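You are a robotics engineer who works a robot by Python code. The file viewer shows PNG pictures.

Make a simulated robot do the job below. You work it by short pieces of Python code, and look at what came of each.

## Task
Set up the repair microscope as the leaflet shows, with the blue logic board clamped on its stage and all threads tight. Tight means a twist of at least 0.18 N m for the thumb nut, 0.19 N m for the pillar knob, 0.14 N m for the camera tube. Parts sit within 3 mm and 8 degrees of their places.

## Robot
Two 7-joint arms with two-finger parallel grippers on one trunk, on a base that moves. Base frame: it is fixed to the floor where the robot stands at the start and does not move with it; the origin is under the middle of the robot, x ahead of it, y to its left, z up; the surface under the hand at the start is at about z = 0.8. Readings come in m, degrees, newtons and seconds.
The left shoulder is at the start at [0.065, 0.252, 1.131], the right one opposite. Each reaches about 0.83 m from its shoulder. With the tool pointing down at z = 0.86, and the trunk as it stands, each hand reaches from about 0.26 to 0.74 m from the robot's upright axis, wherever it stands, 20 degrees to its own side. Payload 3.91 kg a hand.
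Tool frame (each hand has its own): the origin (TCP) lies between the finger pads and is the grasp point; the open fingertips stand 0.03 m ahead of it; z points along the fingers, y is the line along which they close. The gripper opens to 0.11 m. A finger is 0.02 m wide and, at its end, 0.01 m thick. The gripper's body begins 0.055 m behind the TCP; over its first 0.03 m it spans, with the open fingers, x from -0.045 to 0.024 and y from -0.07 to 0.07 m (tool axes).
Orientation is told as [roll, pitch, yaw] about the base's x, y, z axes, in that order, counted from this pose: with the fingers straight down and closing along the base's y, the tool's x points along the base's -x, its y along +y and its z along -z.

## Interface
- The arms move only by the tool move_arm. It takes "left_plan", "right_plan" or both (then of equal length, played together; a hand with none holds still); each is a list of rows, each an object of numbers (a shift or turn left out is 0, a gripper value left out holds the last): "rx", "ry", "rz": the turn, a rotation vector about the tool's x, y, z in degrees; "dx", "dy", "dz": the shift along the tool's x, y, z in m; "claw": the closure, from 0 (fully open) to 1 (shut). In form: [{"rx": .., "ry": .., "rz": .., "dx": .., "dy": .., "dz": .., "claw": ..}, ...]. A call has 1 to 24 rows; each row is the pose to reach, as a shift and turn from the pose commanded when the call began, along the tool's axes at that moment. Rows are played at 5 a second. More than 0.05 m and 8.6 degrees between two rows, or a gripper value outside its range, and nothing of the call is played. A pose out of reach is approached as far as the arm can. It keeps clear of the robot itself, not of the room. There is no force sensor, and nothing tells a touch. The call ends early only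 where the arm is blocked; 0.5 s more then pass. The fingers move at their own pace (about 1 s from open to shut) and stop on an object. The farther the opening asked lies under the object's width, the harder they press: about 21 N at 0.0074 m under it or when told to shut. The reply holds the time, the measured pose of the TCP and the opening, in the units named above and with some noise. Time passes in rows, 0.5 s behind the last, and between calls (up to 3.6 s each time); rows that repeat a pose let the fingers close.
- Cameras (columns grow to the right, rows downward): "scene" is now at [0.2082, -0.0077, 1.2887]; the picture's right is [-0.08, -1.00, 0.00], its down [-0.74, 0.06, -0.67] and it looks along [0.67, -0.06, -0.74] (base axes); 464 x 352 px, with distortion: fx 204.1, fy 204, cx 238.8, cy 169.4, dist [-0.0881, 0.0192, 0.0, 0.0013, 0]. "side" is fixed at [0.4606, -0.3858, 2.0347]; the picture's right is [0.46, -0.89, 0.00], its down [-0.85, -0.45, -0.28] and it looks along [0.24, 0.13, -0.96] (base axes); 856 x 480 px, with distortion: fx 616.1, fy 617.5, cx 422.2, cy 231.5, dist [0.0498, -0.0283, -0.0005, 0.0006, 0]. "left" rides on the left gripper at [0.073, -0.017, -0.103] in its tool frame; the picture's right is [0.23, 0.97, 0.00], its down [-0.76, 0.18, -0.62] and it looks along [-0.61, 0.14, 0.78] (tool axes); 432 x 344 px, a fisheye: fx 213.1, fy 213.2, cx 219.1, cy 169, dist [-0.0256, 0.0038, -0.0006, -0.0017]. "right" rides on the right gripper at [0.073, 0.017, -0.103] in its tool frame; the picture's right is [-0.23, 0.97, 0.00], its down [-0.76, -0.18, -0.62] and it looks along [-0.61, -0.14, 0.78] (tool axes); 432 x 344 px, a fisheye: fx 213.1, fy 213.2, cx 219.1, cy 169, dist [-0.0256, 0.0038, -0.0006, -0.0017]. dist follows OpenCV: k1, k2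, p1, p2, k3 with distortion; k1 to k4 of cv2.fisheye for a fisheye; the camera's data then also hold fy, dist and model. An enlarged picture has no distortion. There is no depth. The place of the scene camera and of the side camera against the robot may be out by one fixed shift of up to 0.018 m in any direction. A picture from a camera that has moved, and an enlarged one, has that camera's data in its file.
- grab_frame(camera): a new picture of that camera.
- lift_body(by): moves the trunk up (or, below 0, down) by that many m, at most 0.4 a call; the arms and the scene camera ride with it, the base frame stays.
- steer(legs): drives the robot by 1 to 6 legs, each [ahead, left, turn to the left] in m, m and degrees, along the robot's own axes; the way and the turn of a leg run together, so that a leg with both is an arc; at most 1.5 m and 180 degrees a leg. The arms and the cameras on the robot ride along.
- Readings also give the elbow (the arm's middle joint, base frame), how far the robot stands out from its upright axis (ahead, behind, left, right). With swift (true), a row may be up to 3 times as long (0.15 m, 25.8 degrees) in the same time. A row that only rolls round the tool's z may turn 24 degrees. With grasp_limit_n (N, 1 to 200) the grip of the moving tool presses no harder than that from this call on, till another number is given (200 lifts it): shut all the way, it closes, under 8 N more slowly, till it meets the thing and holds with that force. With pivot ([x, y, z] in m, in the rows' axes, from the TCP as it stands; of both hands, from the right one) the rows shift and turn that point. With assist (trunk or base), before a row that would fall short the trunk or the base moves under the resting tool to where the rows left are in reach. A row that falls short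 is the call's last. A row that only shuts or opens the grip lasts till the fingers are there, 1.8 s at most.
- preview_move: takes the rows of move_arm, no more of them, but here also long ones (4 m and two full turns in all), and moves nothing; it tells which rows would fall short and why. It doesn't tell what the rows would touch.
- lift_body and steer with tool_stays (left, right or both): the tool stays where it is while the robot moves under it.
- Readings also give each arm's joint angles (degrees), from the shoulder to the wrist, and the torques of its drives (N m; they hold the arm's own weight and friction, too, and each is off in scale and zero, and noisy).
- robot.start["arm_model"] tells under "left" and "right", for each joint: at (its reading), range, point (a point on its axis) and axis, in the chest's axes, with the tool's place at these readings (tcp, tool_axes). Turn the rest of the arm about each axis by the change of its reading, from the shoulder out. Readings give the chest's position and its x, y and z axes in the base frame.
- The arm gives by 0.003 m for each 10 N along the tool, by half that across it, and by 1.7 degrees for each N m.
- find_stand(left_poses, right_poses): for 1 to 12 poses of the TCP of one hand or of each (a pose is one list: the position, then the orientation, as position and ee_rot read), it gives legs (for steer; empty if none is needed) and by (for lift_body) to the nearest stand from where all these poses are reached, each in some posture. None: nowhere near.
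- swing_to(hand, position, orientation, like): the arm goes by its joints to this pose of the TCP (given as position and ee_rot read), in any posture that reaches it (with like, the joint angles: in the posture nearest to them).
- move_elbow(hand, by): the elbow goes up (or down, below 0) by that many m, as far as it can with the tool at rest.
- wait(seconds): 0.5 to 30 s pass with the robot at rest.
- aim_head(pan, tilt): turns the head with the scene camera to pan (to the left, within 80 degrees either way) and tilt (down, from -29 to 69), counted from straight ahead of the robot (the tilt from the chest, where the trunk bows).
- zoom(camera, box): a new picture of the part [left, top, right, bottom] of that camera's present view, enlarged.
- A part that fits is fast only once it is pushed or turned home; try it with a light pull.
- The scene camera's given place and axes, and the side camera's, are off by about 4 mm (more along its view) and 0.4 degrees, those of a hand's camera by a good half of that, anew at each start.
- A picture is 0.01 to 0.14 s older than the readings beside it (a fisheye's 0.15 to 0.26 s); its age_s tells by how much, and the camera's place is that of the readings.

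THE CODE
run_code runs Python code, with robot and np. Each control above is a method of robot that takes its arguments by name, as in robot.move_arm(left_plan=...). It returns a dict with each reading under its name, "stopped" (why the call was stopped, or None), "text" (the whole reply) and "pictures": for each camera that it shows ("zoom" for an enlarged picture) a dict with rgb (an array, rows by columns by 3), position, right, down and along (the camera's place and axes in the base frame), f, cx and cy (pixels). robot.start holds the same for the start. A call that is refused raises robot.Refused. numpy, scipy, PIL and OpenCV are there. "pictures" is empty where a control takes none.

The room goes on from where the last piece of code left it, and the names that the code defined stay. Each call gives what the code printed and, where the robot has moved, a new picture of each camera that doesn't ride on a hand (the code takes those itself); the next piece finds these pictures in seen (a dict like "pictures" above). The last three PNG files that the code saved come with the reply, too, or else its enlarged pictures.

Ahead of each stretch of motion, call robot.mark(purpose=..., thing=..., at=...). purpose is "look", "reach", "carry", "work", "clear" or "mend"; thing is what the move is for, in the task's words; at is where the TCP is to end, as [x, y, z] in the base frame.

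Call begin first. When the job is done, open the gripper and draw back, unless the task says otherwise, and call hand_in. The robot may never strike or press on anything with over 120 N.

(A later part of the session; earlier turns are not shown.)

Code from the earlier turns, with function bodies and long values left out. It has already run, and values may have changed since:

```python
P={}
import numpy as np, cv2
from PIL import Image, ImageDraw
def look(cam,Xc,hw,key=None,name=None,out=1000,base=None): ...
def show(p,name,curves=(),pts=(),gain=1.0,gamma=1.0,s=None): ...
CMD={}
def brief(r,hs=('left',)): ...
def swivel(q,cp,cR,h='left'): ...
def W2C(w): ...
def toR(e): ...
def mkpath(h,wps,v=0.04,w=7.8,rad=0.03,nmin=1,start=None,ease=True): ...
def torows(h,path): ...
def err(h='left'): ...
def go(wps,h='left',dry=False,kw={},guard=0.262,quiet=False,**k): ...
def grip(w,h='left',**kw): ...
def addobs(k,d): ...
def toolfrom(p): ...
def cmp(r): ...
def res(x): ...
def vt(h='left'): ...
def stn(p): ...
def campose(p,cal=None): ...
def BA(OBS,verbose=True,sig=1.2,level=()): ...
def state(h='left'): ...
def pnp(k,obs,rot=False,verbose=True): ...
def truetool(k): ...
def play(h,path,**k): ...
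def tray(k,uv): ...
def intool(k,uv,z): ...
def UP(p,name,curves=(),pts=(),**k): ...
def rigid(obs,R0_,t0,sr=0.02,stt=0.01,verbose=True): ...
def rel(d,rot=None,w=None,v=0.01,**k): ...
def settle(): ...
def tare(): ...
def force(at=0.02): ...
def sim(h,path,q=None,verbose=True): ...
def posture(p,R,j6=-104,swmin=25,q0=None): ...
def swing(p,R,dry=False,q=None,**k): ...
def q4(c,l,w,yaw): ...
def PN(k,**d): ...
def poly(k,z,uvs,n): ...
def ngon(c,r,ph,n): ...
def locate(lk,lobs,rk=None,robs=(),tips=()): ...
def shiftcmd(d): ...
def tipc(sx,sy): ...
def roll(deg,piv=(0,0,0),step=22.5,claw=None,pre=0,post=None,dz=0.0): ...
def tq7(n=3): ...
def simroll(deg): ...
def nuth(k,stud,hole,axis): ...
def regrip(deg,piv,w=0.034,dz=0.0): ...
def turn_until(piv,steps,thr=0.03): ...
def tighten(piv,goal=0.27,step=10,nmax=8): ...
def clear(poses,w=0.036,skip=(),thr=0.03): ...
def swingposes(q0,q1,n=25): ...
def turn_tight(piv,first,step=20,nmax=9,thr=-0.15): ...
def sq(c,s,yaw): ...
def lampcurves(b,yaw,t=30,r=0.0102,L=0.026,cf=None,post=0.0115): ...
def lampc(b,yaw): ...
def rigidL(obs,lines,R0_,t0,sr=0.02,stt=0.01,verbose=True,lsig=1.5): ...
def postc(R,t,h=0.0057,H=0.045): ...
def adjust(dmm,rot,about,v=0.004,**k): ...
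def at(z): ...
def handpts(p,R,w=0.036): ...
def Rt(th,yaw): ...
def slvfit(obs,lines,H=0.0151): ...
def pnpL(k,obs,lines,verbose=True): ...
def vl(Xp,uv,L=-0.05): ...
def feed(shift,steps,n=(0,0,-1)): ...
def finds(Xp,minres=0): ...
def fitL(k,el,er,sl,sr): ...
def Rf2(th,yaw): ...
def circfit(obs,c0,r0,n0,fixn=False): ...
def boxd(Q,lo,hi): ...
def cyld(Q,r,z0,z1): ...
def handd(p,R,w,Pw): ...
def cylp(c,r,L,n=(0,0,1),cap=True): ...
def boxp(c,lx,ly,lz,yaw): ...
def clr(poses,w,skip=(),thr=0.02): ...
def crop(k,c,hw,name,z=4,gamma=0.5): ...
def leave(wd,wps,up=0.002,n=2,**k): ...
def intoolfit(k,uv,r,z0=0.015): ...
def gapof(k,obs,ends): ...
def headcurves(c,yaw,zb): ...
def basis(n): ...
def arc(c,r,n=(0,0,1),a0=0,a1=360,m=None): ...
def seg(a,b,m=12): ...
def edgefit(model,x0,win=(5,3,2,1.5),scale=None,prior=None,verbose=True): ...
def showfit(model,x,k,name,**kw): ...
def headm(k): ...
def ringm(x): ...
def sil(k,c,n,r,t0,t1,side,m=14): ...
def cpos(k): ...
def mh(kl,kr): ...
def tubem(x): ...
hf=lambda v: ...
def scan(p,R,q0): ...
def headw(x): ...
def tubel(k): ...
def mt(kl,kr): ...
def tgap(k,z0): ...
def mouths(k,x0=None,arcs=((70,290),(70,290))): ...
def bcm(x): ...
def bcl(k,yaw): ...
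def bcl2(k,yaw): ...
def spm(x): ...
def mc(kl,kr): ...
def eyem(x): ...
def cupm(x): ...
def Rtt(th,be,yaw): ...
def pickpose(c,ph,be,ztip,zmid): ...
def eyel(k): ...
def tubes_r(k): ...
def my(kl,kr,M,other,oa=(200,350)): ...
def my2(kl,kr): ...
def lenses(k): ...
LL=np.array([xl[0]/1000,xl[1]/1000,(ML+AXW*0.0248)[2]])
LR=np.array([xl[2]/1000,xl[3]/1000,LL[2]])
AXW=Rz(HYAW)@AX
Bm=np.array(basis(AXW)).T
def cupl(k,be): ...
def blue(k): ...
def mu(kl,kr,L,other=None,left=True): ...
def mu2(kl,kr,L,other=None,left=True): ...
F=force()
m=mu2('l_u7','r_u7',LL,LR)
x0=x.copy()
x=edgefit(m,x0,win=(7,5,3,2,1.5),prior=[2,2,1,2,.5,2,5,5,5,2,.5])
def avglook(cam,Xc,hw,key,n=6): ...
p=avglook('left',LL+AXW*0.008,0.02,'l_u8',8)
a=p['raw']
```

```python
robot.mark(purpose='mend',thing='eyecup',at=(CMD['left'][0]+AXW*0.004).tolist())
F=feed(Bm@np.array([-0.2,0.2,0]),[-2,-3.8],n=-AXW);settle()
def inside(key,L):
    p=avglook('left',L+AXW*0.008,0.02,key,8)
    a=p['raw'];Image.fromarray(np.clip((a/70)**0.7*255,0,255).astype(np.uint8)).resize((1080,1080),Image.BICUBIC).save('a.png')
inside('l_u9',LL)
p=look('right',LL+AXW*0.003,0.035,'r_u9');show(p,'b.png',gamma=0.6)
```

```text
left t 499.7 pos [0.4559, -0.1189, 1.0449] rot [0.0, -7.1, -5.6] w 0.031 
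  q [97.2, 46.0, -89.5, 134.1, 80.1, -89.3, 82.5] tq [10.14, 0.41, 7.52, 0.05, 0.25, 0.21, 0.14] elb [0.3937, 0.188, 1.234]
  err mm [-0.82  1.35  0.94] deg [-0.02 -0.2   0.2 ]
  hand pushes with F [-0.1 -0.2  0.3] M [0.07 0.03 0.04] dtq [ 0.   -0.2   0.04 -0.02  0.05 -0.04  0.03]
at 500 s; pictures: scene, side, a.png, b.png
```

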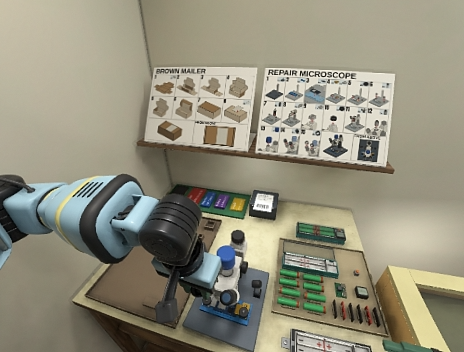

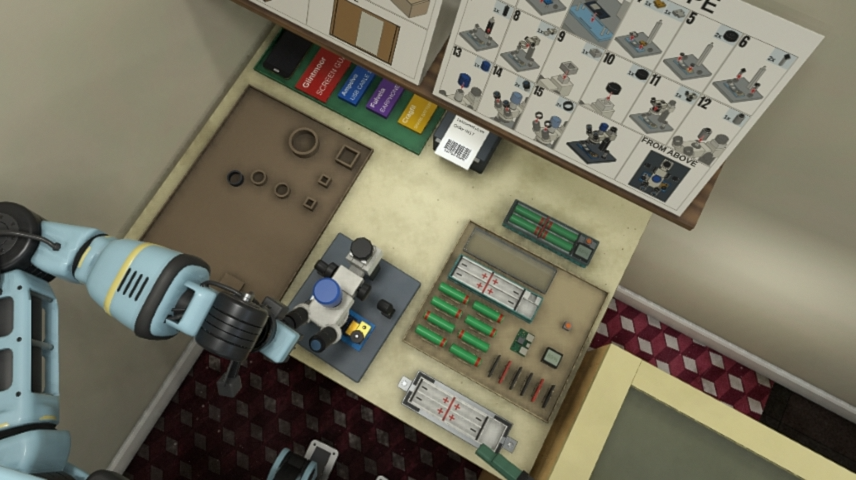

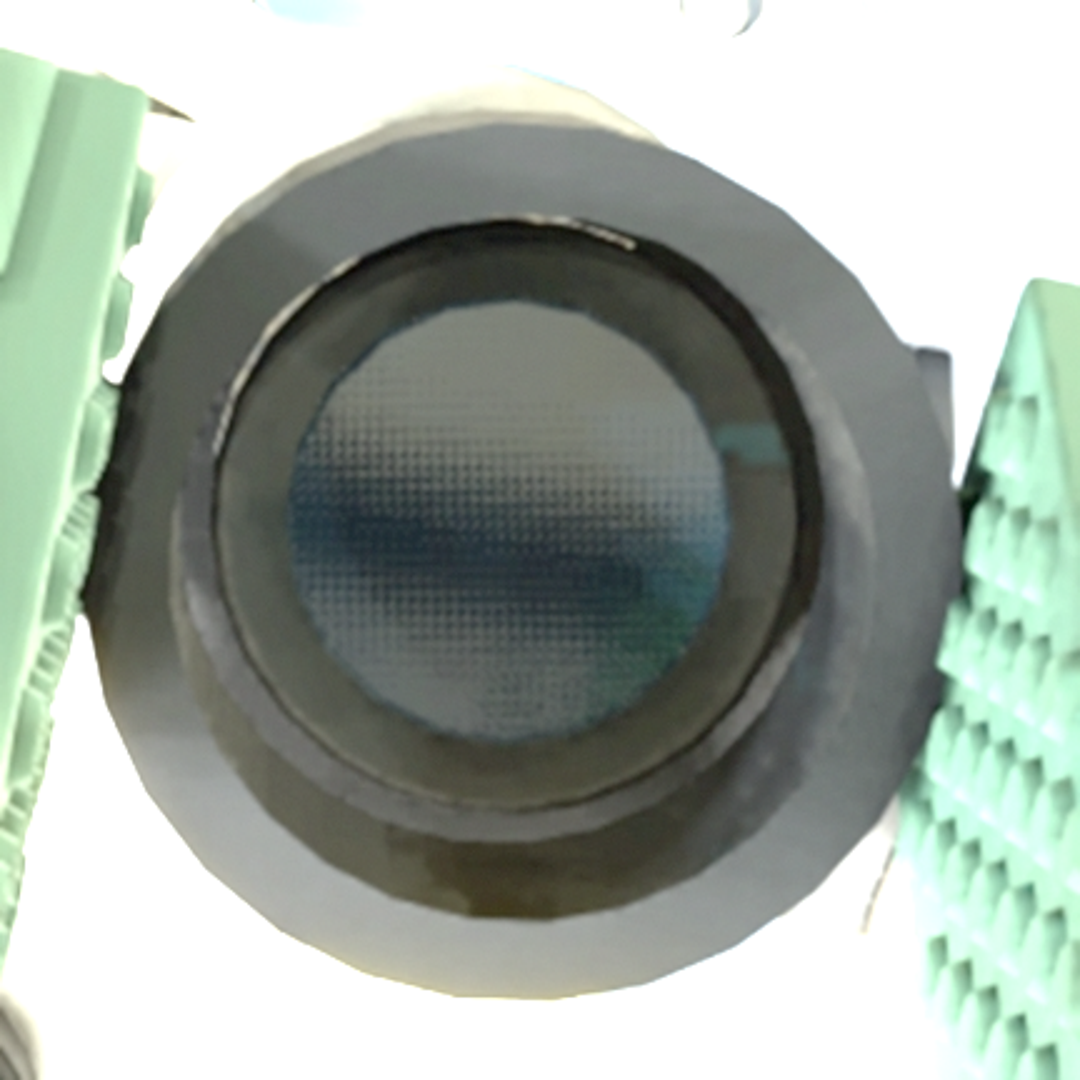

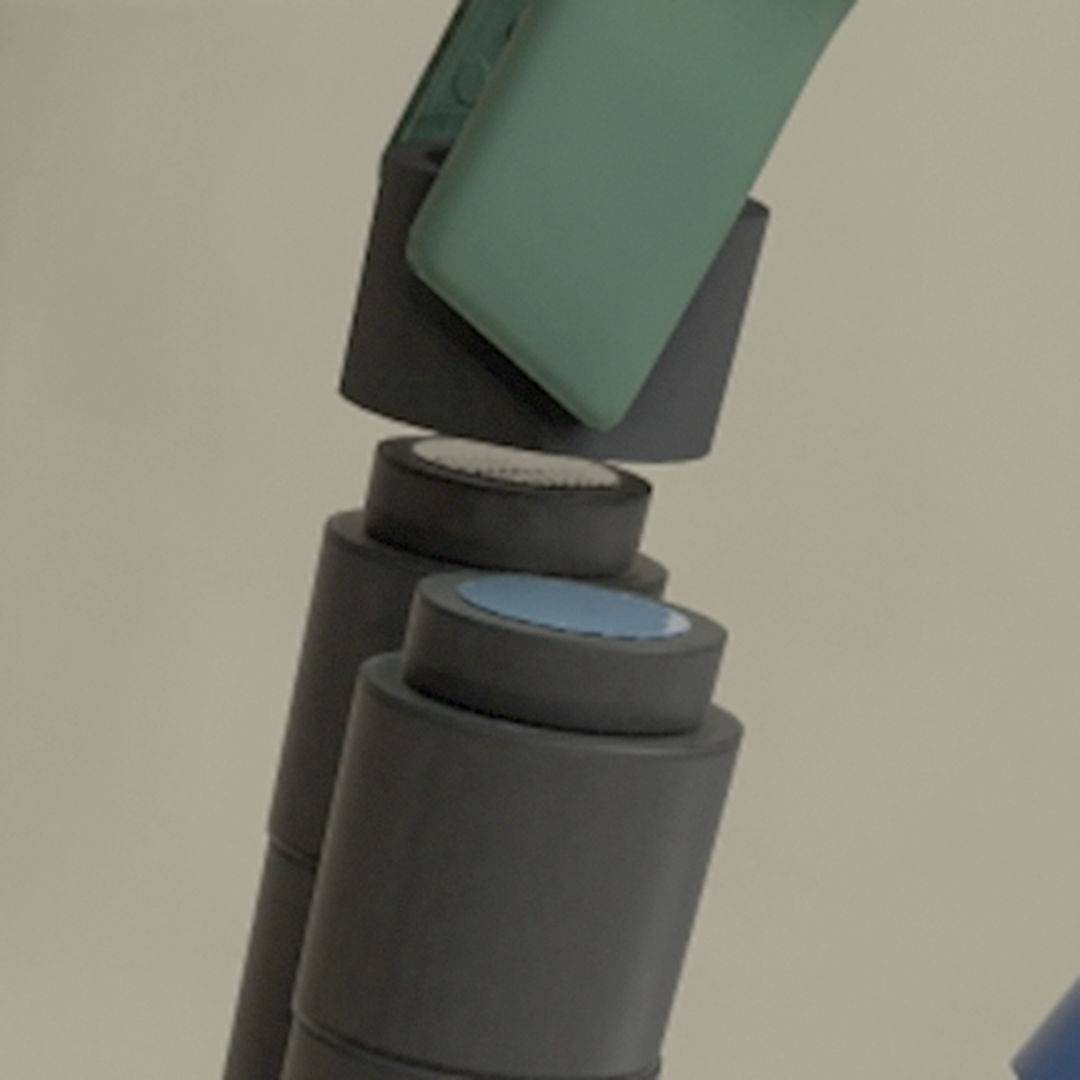

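```python
robot.mark(purpose='work',thing='eyecup',at=(CMD['left'][0]-AXW*0.012).tolist())
tare()
F=feed([0,0,0],[1.7,3.4,5.1,6.8],n=-AXW);print('axial',F[:3]@-AXW)
p=look('right',LL+AXW*0.003,0.035,'r_u10');show(p,'b.png',gamma=0.6);inside('l_u10',LL)
```

```text
left t 501.3 pos [0.4602, -0.1188, 1.0396] rot [0.0, -7.0, -5.5] w 0.0309 
  q [96.5, 45.8, -89.9, 133.2, 79.1, -88.8, 81.8] tq [9.53, -0.09, 7.37, 0.03, -0.01, 0.4, 0.09] elb [0.3935, 0.1888, 1.2293]
  err mm [0.1  1.8  1.53] deg [-0.01 -0.1   0.3 ]
  hand pushes with F [ 0.7 -1.1 -0.9] M [ 0.09 -0.05 -0.01] dtq [-0.18 -0.45 -0.01 -0.12 -0.17  0.13 -0.02]
axial 1.2150582360812703
at 501 s; pictures: scene, side, b.png, a.png
```

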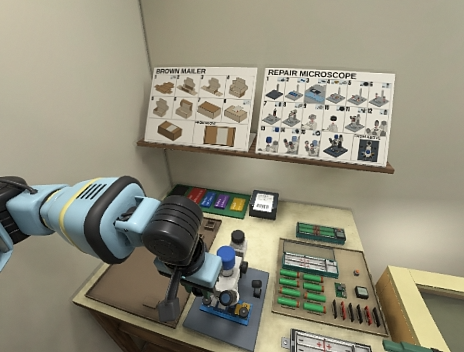

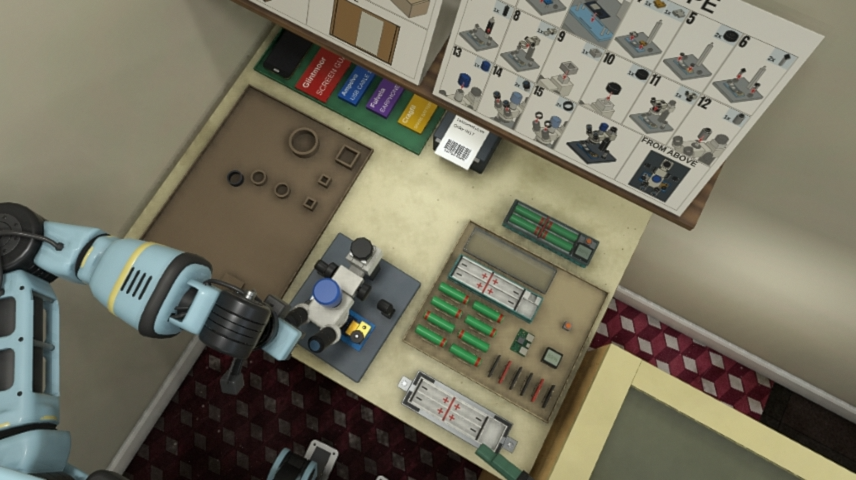

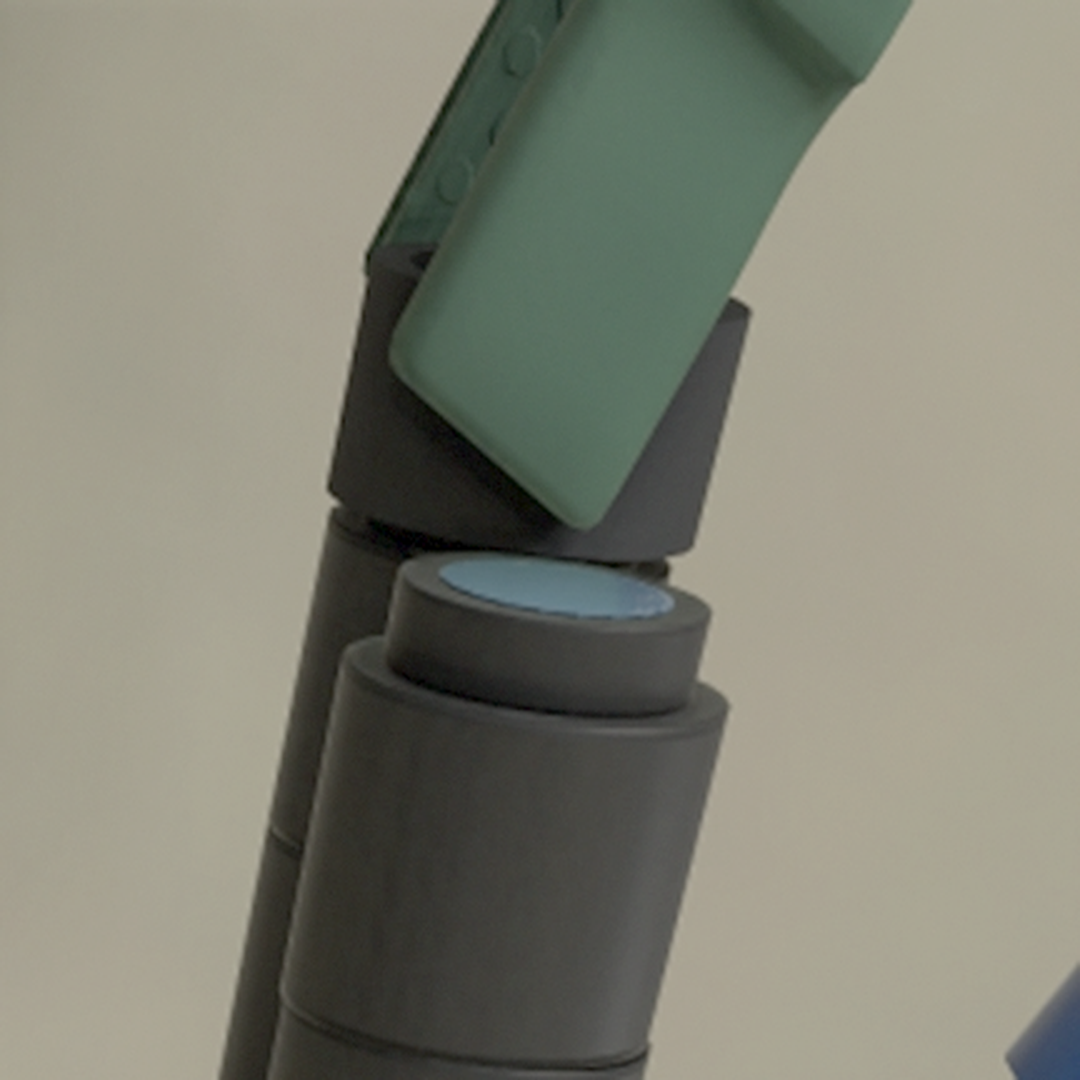

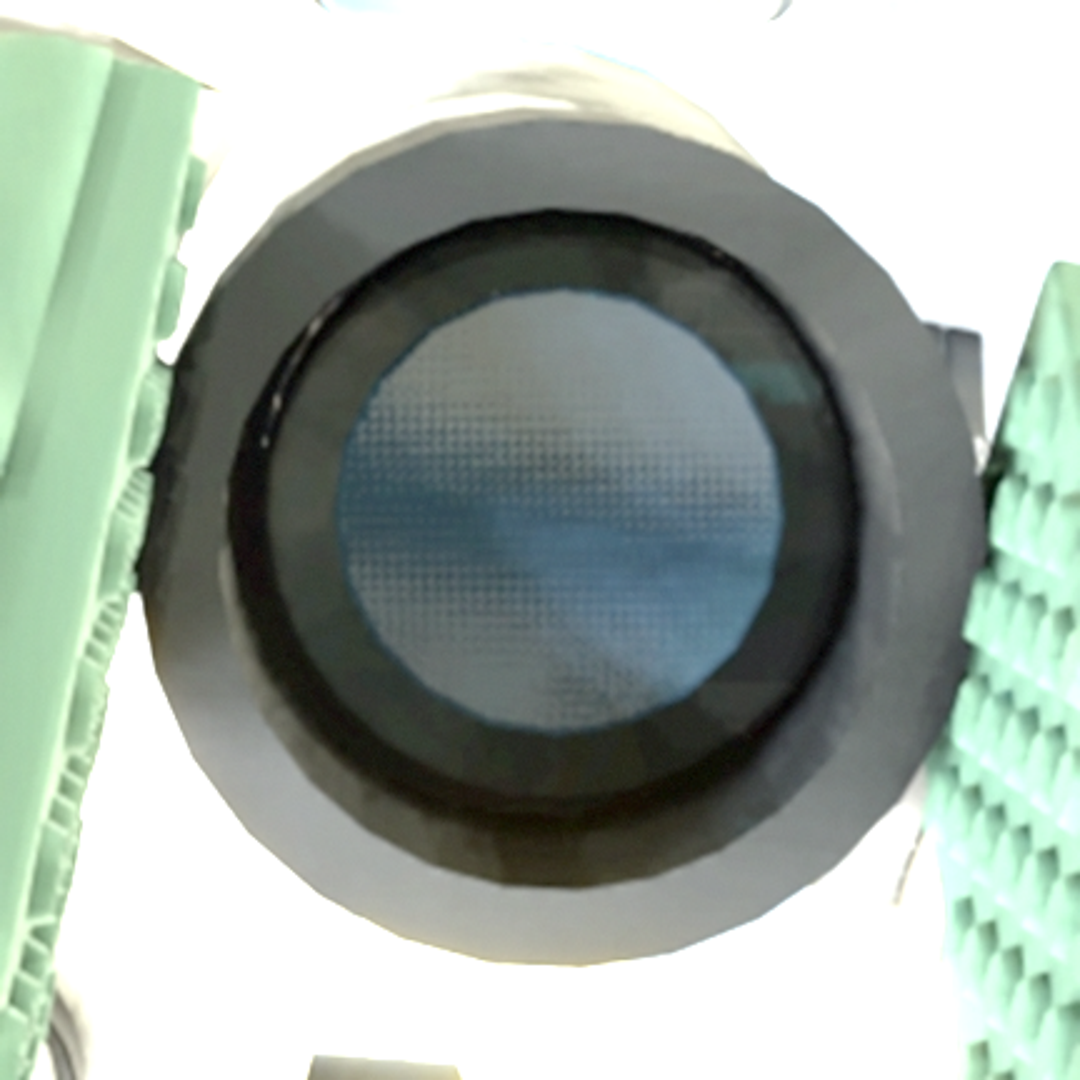

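```python
import inspect
print(force())
p=look('right',LL,0.04,'r_c1a')
show(p,'a.png',gamma=0.6)
print(p.keys())
```

```text
hand pushes with F [ 0.7 -1.1 -0.9] M [ 0.09 -0.05 -0.01] dtq [-0.18 -0.45 -0.01 -0.12 -0.17  0.13 -0.02]
[ 0.6848 -1.0529 -0.9483  0.0858 -0.0508 -0.0097]
dict_keys(['position', 'right', 'down', 'along', 'f', 'cx', 'cy', 'age_s', 'rgb', 'cam', 's'])
at 501 s; pictures: a.png
```

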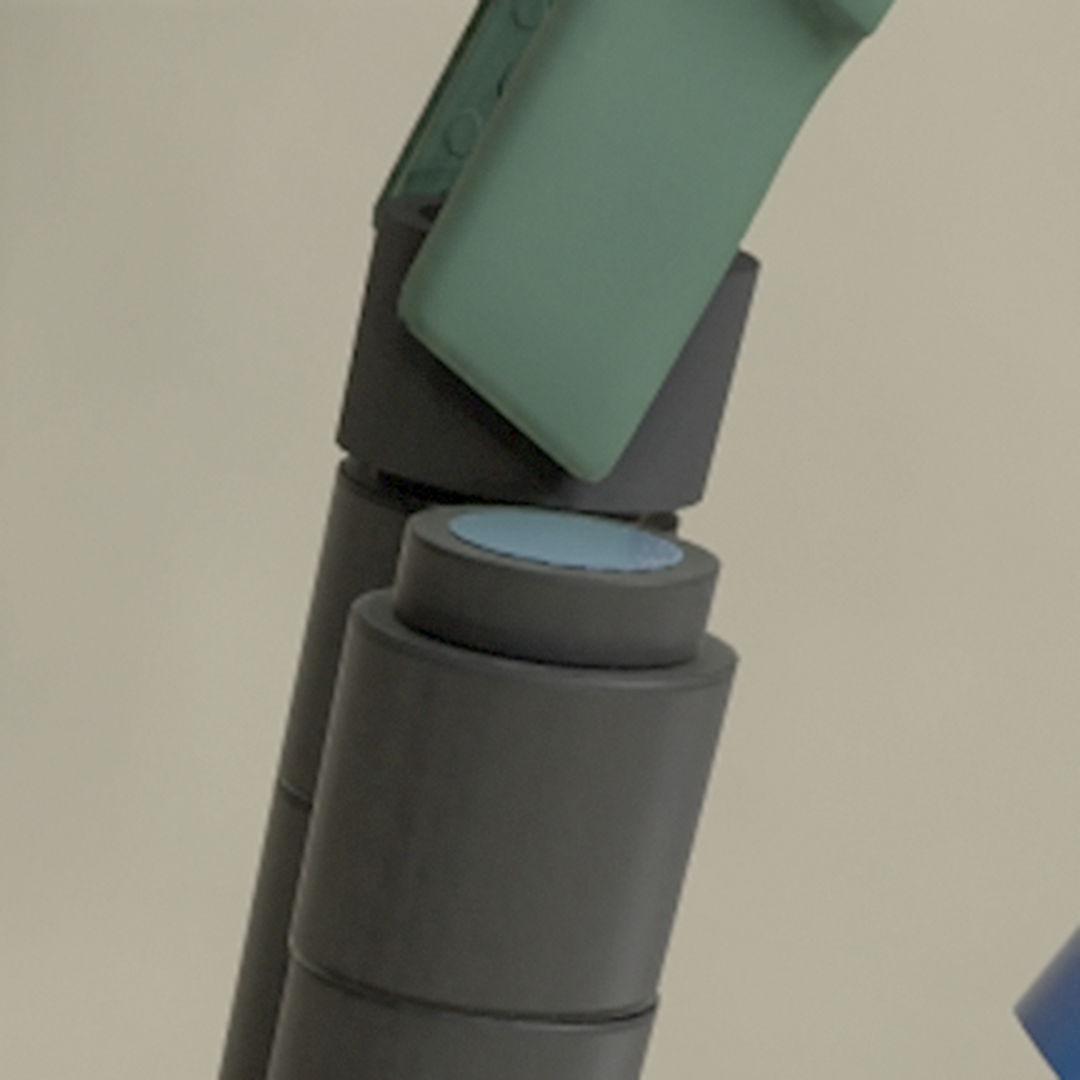

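```python
robot.mark(purpose='work',thing='eyecup (press home on left eyepiece)',at=list(CMD['left'][0]-AXW*0.005))
F=feed([0,0,0],[1.5,3,4.2,5,5],n=-AXW)
print('axial',-F[:3]@AXW)
p=look('right',LL,0.04,'r_c1b')
show(p,'a.png',gamma=0.6)
```

```text
left t 502.4 pos [0.4604, -0.1187, 1.0377] rot [0.0, -7.1, -5.6] w 0.0309 
  q [96.2, 45.8, -90.0, 133.0, 78.8, -88.7, 81.6] tq [7.72, -0.17, 5.65, -1.32, -0.56, 0.92, 0.09] elb [0.3926, 0.1887, 1.2276]
  err mm [-2.19  2.15  3.96] deg [-0.02 -0.2   0.2 ]
  hand pushes with F [ 4.9 -3.  -9.9] M [-0.    0.02 -0.02] dtq [-1.99 -0.53 -1.73 -1.47 -0.72  0.65 -0.02]
axial 11.221874804297459
at 502 s; pictures: scene, side, a.png
```

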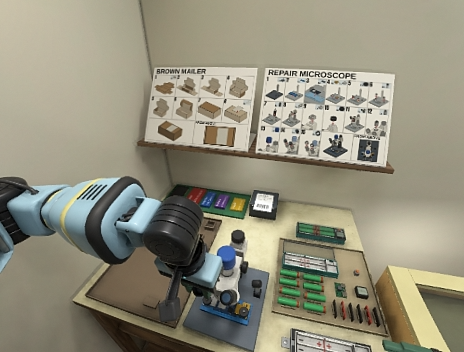

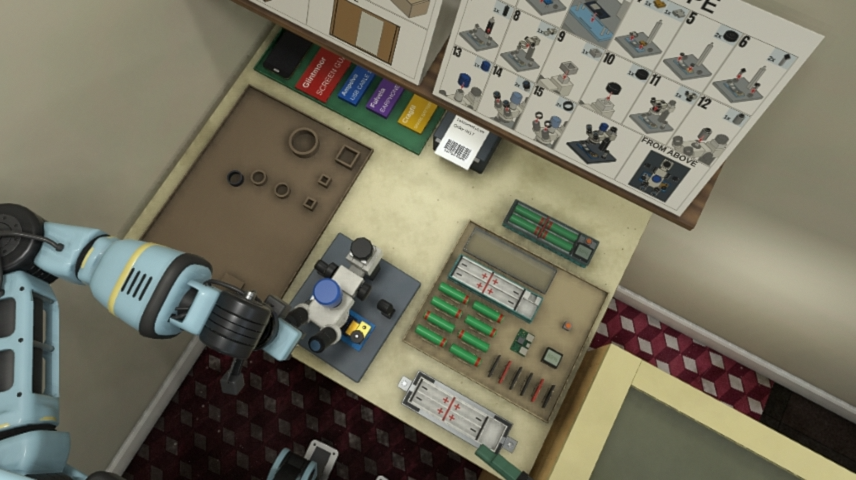

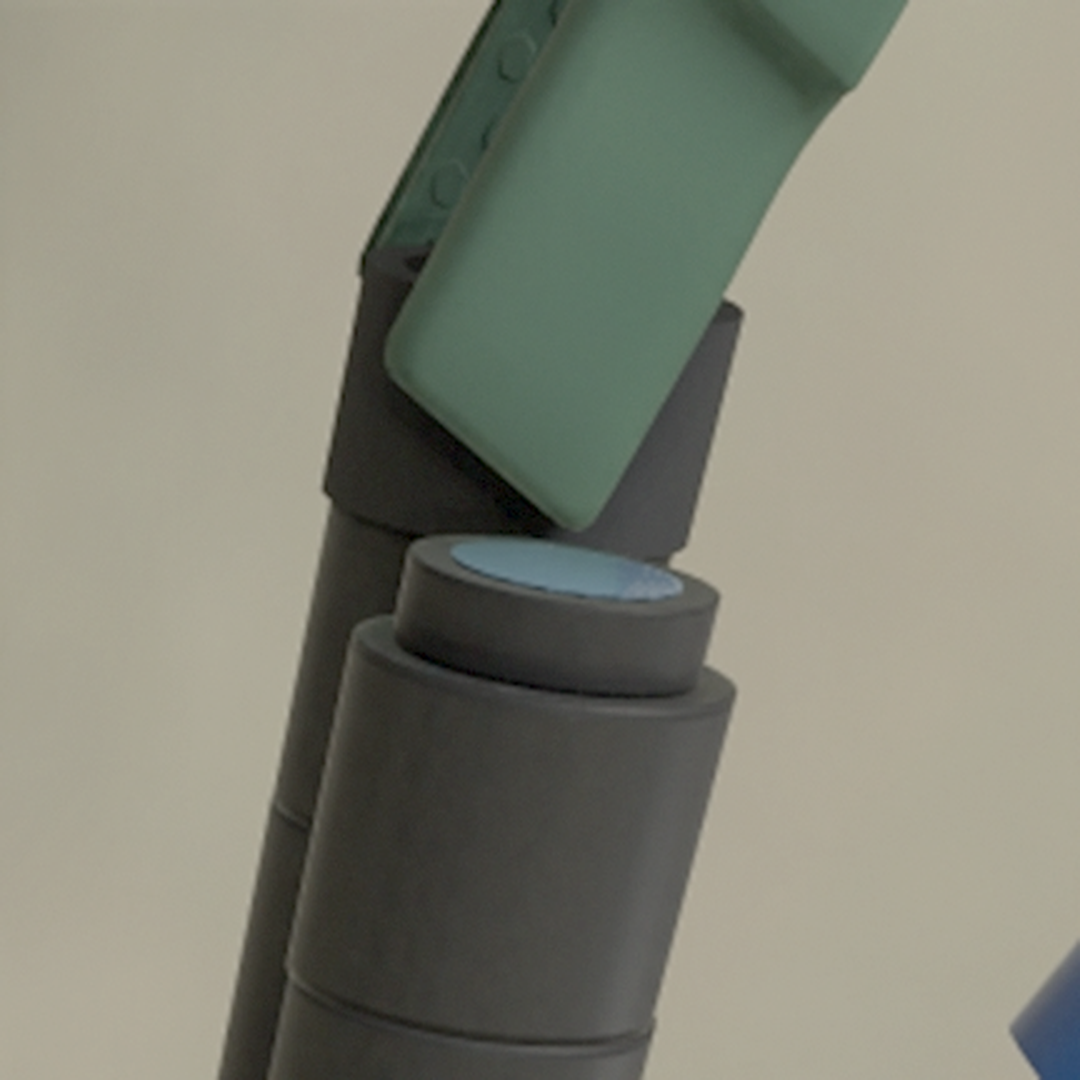

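```python
robot.mark(purpose='work',thing='eyecup (light pull to check)',at=list(CMD['left'][0]+AXW*0.008))
F=feed([0,0,0],[-3,-6,-8,-8],n=-AXW)
print('axial',-F[:3]@AXW)
p=look('right',LL,0.04,'r_c1c')
show(p,'a.png',gamma=0.6)
```

```text
left t 503.3 pos [0.4585, -0.1186, 1.0406] rot [0.1, -7.3, -5.5] w 0.0309 
  q [96.5, 45.9, -89.7, 133.7, 79.1, -89.1, 82.3] tq [10.01, -0.66, 7.4, 0.71, 0.41, 0.38, 0.13] elb [0.3953, 0.1901, 1.2319]
  err mm [-0.11  1.84 -0.07] deg [ 0.06 -0.41  0.31]
  hand pushes with F [-1.5 -1.6  1. ] M [ 0.19 -0.05  0.04] dtq [ 0.3  -1.02  0.02  0.56  0.25  0.11  0.02]
axial -1.5634961992211194
at 503 s; pictures: scene, side, a.png
```

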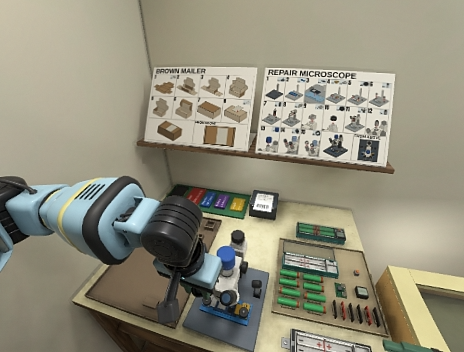

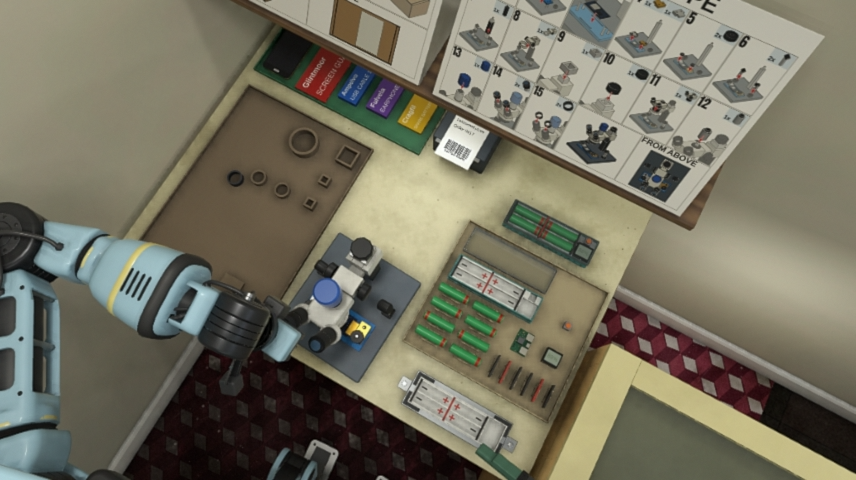

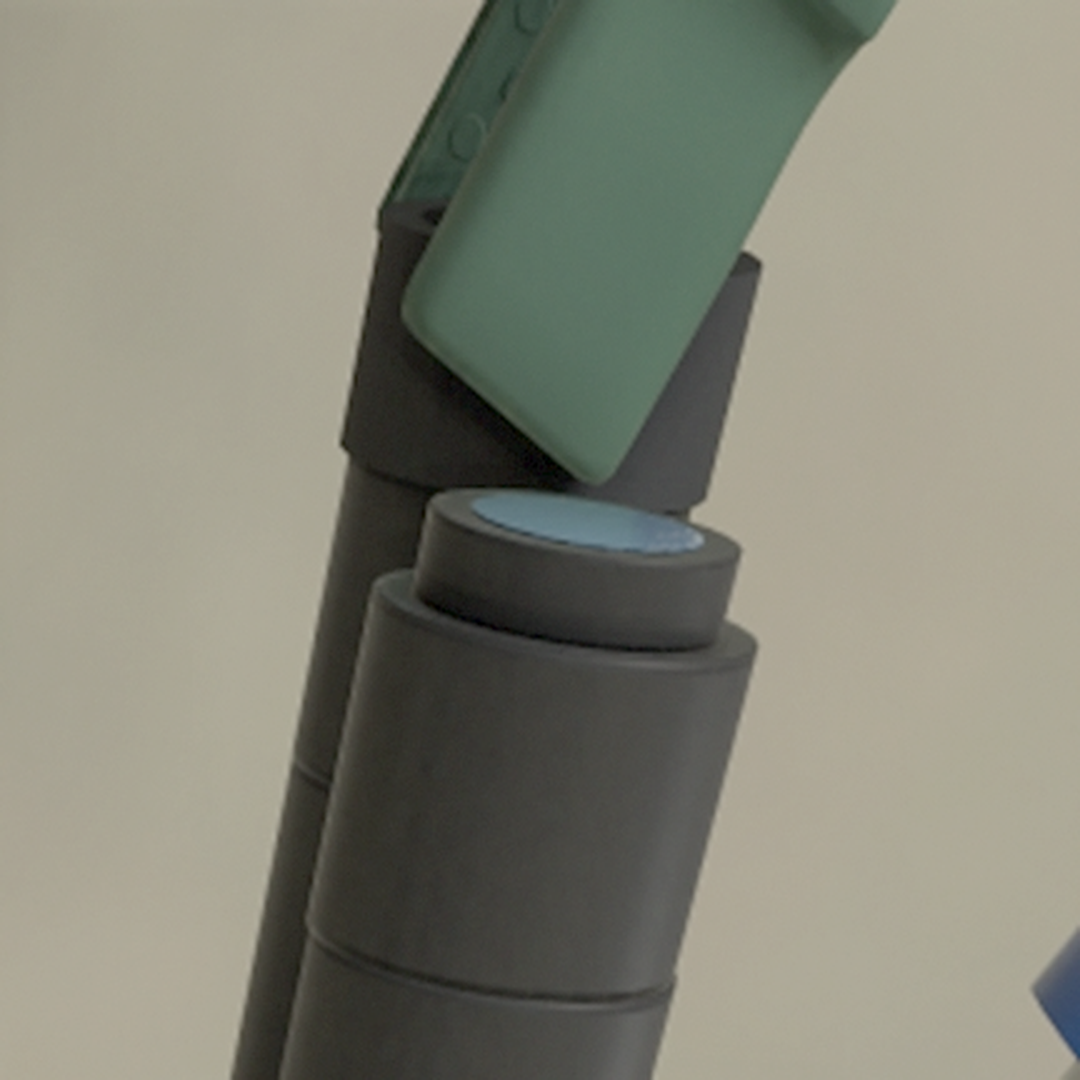

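```python
p=look('right',np.array([0.505,-0.155,0.97]),0.085,'r_c1d')
show(p,'a.png',gamma=0.7)
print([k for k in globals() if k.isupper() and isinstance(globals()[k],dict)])
```

```text
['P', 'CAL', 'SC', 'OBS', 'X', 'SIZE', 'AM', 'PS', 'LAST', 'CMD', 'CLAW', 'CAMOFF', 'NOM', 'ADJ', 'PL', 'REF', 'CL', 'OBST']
at 503 s; pictures: a.png
```

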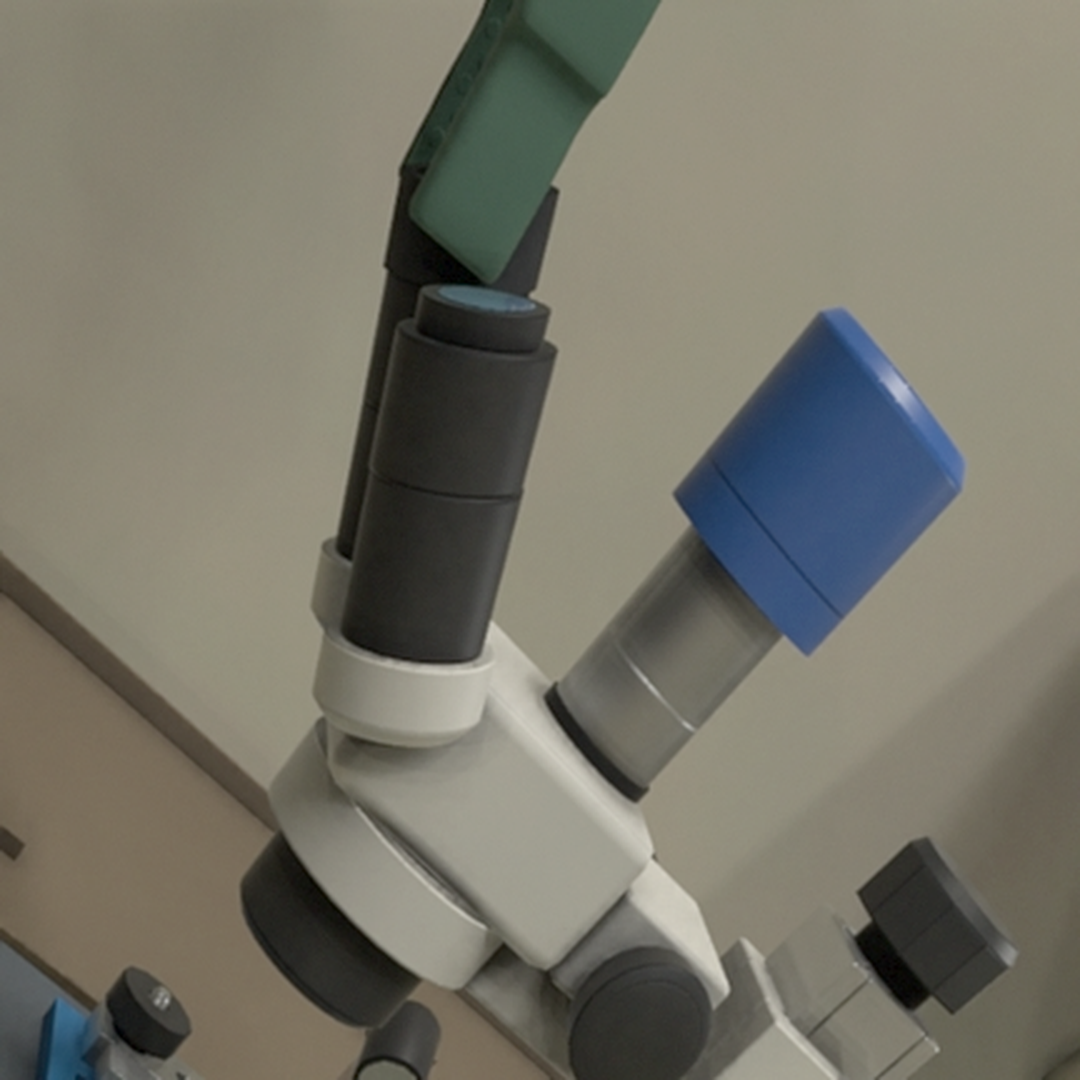

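```python
ks=[k for k in P if P[k].get('cam')=='right'][-16:]
for k in ks: print(k,round(P[k]['f']),np.round(P[k]['position'],3),np.round(P[k]['along'],2),P[k]['rgb'].shape)
p=look('right',np.array([0.515,-0.175,0.94]),0.035,'r_c1e')
show(p,'a.png',gamma=0.8)
```

```text
r_c6 1510 [ 0.43  -0.595  1.033] [ 0.48  0.56 -0.67] (432, 432, 3)
r_c7 1510 [ 0.43  -0.595  1.033] [ 0.48  0.56 -0.67] (432, 432, 3)
r_c8 1550 [ 0.43  -0.595  1.033] [ 0.48  0.56 -0.67] (432, 432, 3)
r_c9 1550 [ 0.43  -0.595  1.033] [ 0.48  0.56 -0.67] (432, 432, 3)
r_c10 1520 [ 0.431 -0.595  1.033] [ 0.48  0.56 -0.67] (432, 432, 3)
r_c11 898 [ 0.43  -0.595  1.033] [ 0.48  0.56 -0.67] (432, 432, 3)
r_u1 1283 [ 0.34  -0.597  1.034] [ 0.48  0.56 -0.67] (432, 432, 3)
r_u5 1612 [ 0.34  -0.597  1.034] [ 0.48  0.56 -0.67] (432, 432, 3)
r_u6 1612 [ 0.34  -0.597  1.034] [ 0.48  0.56 -0.67] (432, 432, 3)
r_u7 1612 [ 0.34  -0.597  1.034] [ 0.48  0.56 -0.67] (432, 432, 3)
r_u9 1612 [ 0.34  -0.597  1.034] [ 0.48  0.56 -0.67] (432, 432, 3)
r_u10 1612 [ 0.34  -0.597  1.034] [ 0.48  0.56 -0.67] (432, 432, 3)
r_c1a 1612 [ 0.34  -0.597  1.034] [ 0.48  0.56 -0.67] (432, 432, 3)
r_c1b 1612 [ 0.34  -0.595  1.033] [ 0.48  0.56 -0.67] (432, 432, 3)
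r_c1c 1612 [ 0.341 -0.595  1.034] [ 0.48  0.56 -0.67] (432, 432, 3)
r_c1d 674 [ 0.341 -0.595  1.034] [ 0.48  0.56 -0.67] (432, 432, 3)
at 503 s; pictures: a.png
```

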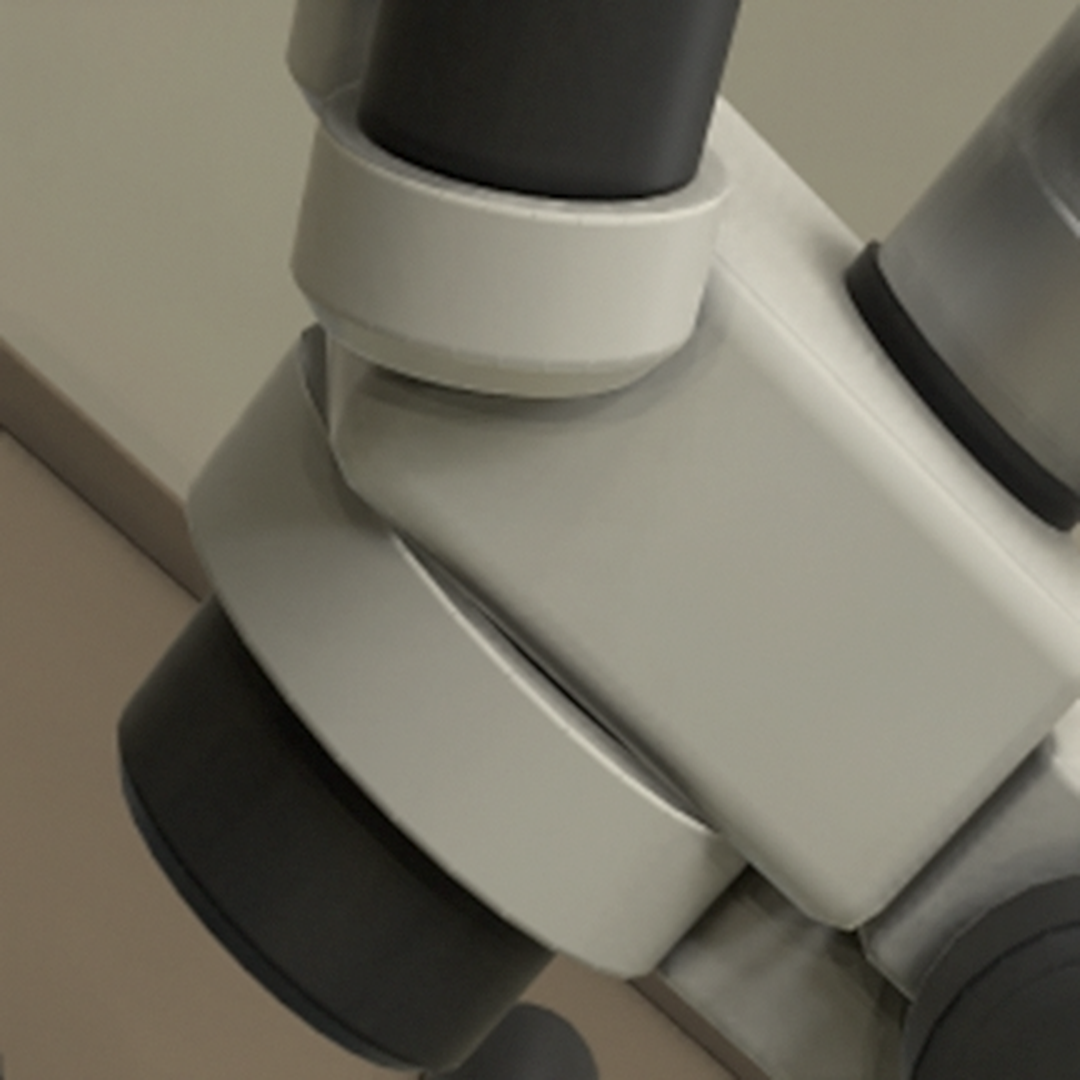

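```python
for k in ['r_c1a','r_c1b','r_c1c']: print(k,P[k]['cx'],P[k]['cy'],P[k]['f'])
def raw(k,uv): return (np.array(uv)/2.5-[P[k]['cx'],P[k]['cy']])/P[k]['f']*0.5*1000
for nm,pts in dict(cup=[(337,440),(325,490),(341,445)],lens=[(565,541),(566,569),(587,521)],seam=[(280,780),(275,803),(295,762)],blue=[(1017,1010),(1012,1030),(1035,988)]).items():
    r=[raw(k,u) for k,u in zip(['r_c1a','r_c1b','r_c1c'],pts)];print(nm,(r[1]-r[0]).round(1),(r[2]-r[0]).round(1))
p=P['r_c1a'];print('up in pic',np.array([p['right'][2],p['down'][2]]),'axis',np.array([p['right']@AXW,p['down']@AXW]))
```

```text
r_c1a -237.3 1776.0 1611.6
r_c1b -241.8 1776.5 1611.6
r_c1c -231.3 1768.5 1611.6
cup [-0.1  6. ] [-1.4  2.9]
lens [1.5 3.3] [ 0.9 -0.2]
seam [0.8 2.7] [0.  0.1]
blue [0.8 2.3] [ 0.4 -0.4]
up in pic [ 0.5846 -0.452 ] axis [ 0.1031 -0.5991]
at 503 s; pictures: none, as the robot has not moved
```

```python
robot.mark(purpose='work',thing='eyecup (light pull to check)',at=list(CMD['left'][0]+AXW*0.0035))
F=feed([0,0,0],[-2,-3.5,-3.5],n=-AXW)
print('axial',-F[:3]@AXW)
p=look('right',LL,0.04,'r_c1f');print(p['cx'],p['cy'])
show(p,'a.png',gamma=0.6)
```

```text
left t 504.0 pos [0.457, -0.118, 1.0427] rot [0.0, -7.3, -5.6] w 0.0309 
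  q [96.7, 46.1, -89.5, 134.1, 79.5, -89.2, 82.3] tq [9.55, 0.58, 7.59, 0.49, 0.33, 0.36, 0.07] elb [0.3915, 0.1913, 1.2336]
  err mm [ 0.13  2.27 -1.  ] deg [-0.04 -0.4   0.2 ]
  hand pushes with F [-0.9  0.3  0.7] M [-0.13  0.01 -0.05] dtq [-0.16  0.22  0.21  0.34  0.17  0.09 -0.04]
axial -1.0734485135409366
-231.3 1768.5
at 504 s; pictures: scene, side, a.png
```

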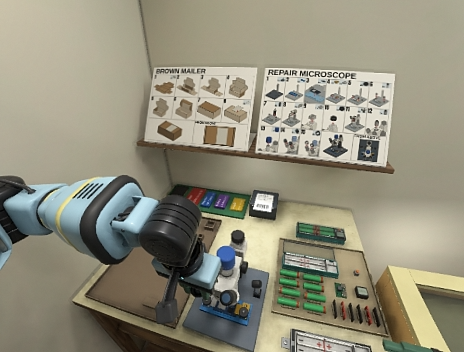

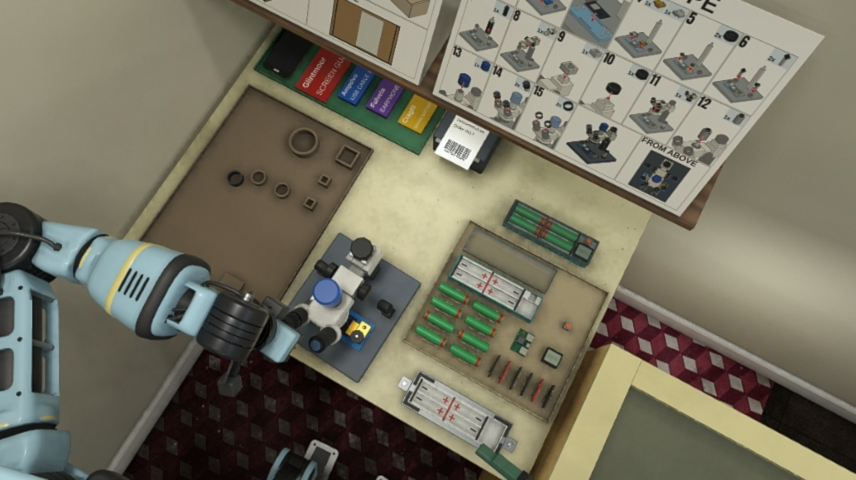

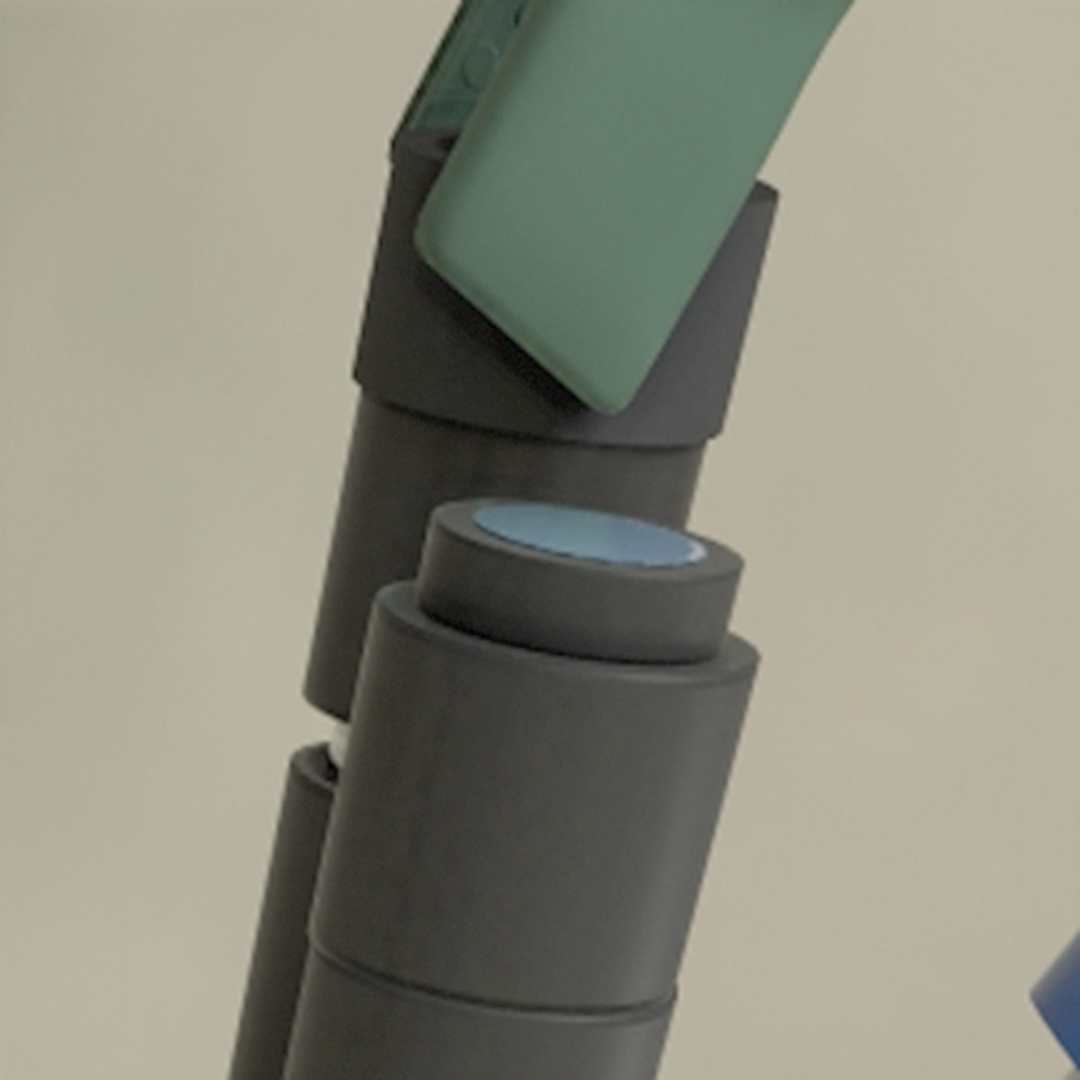

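```python
from PIL import Image
z=robot.zoom(camera='side',box=[440,50,600,170])['pictures']['zoom']['rgb']
Image.fromarray(z).resize((1200,int(1200*z.shape[0]/z.shape[1])),Image.BICUBIC).save('a.png')
z=robot.zoom(camera='side',box=[560,90,730,215])['pictures']['zoom']['rgb']
Image.fromarray(z).resize((1200,int(1200*z.shape[0]/z.shape[1])),Image.BICUBIC).save('b.png')
```

```text
at 504 s; pictures: a.png, b.png
```

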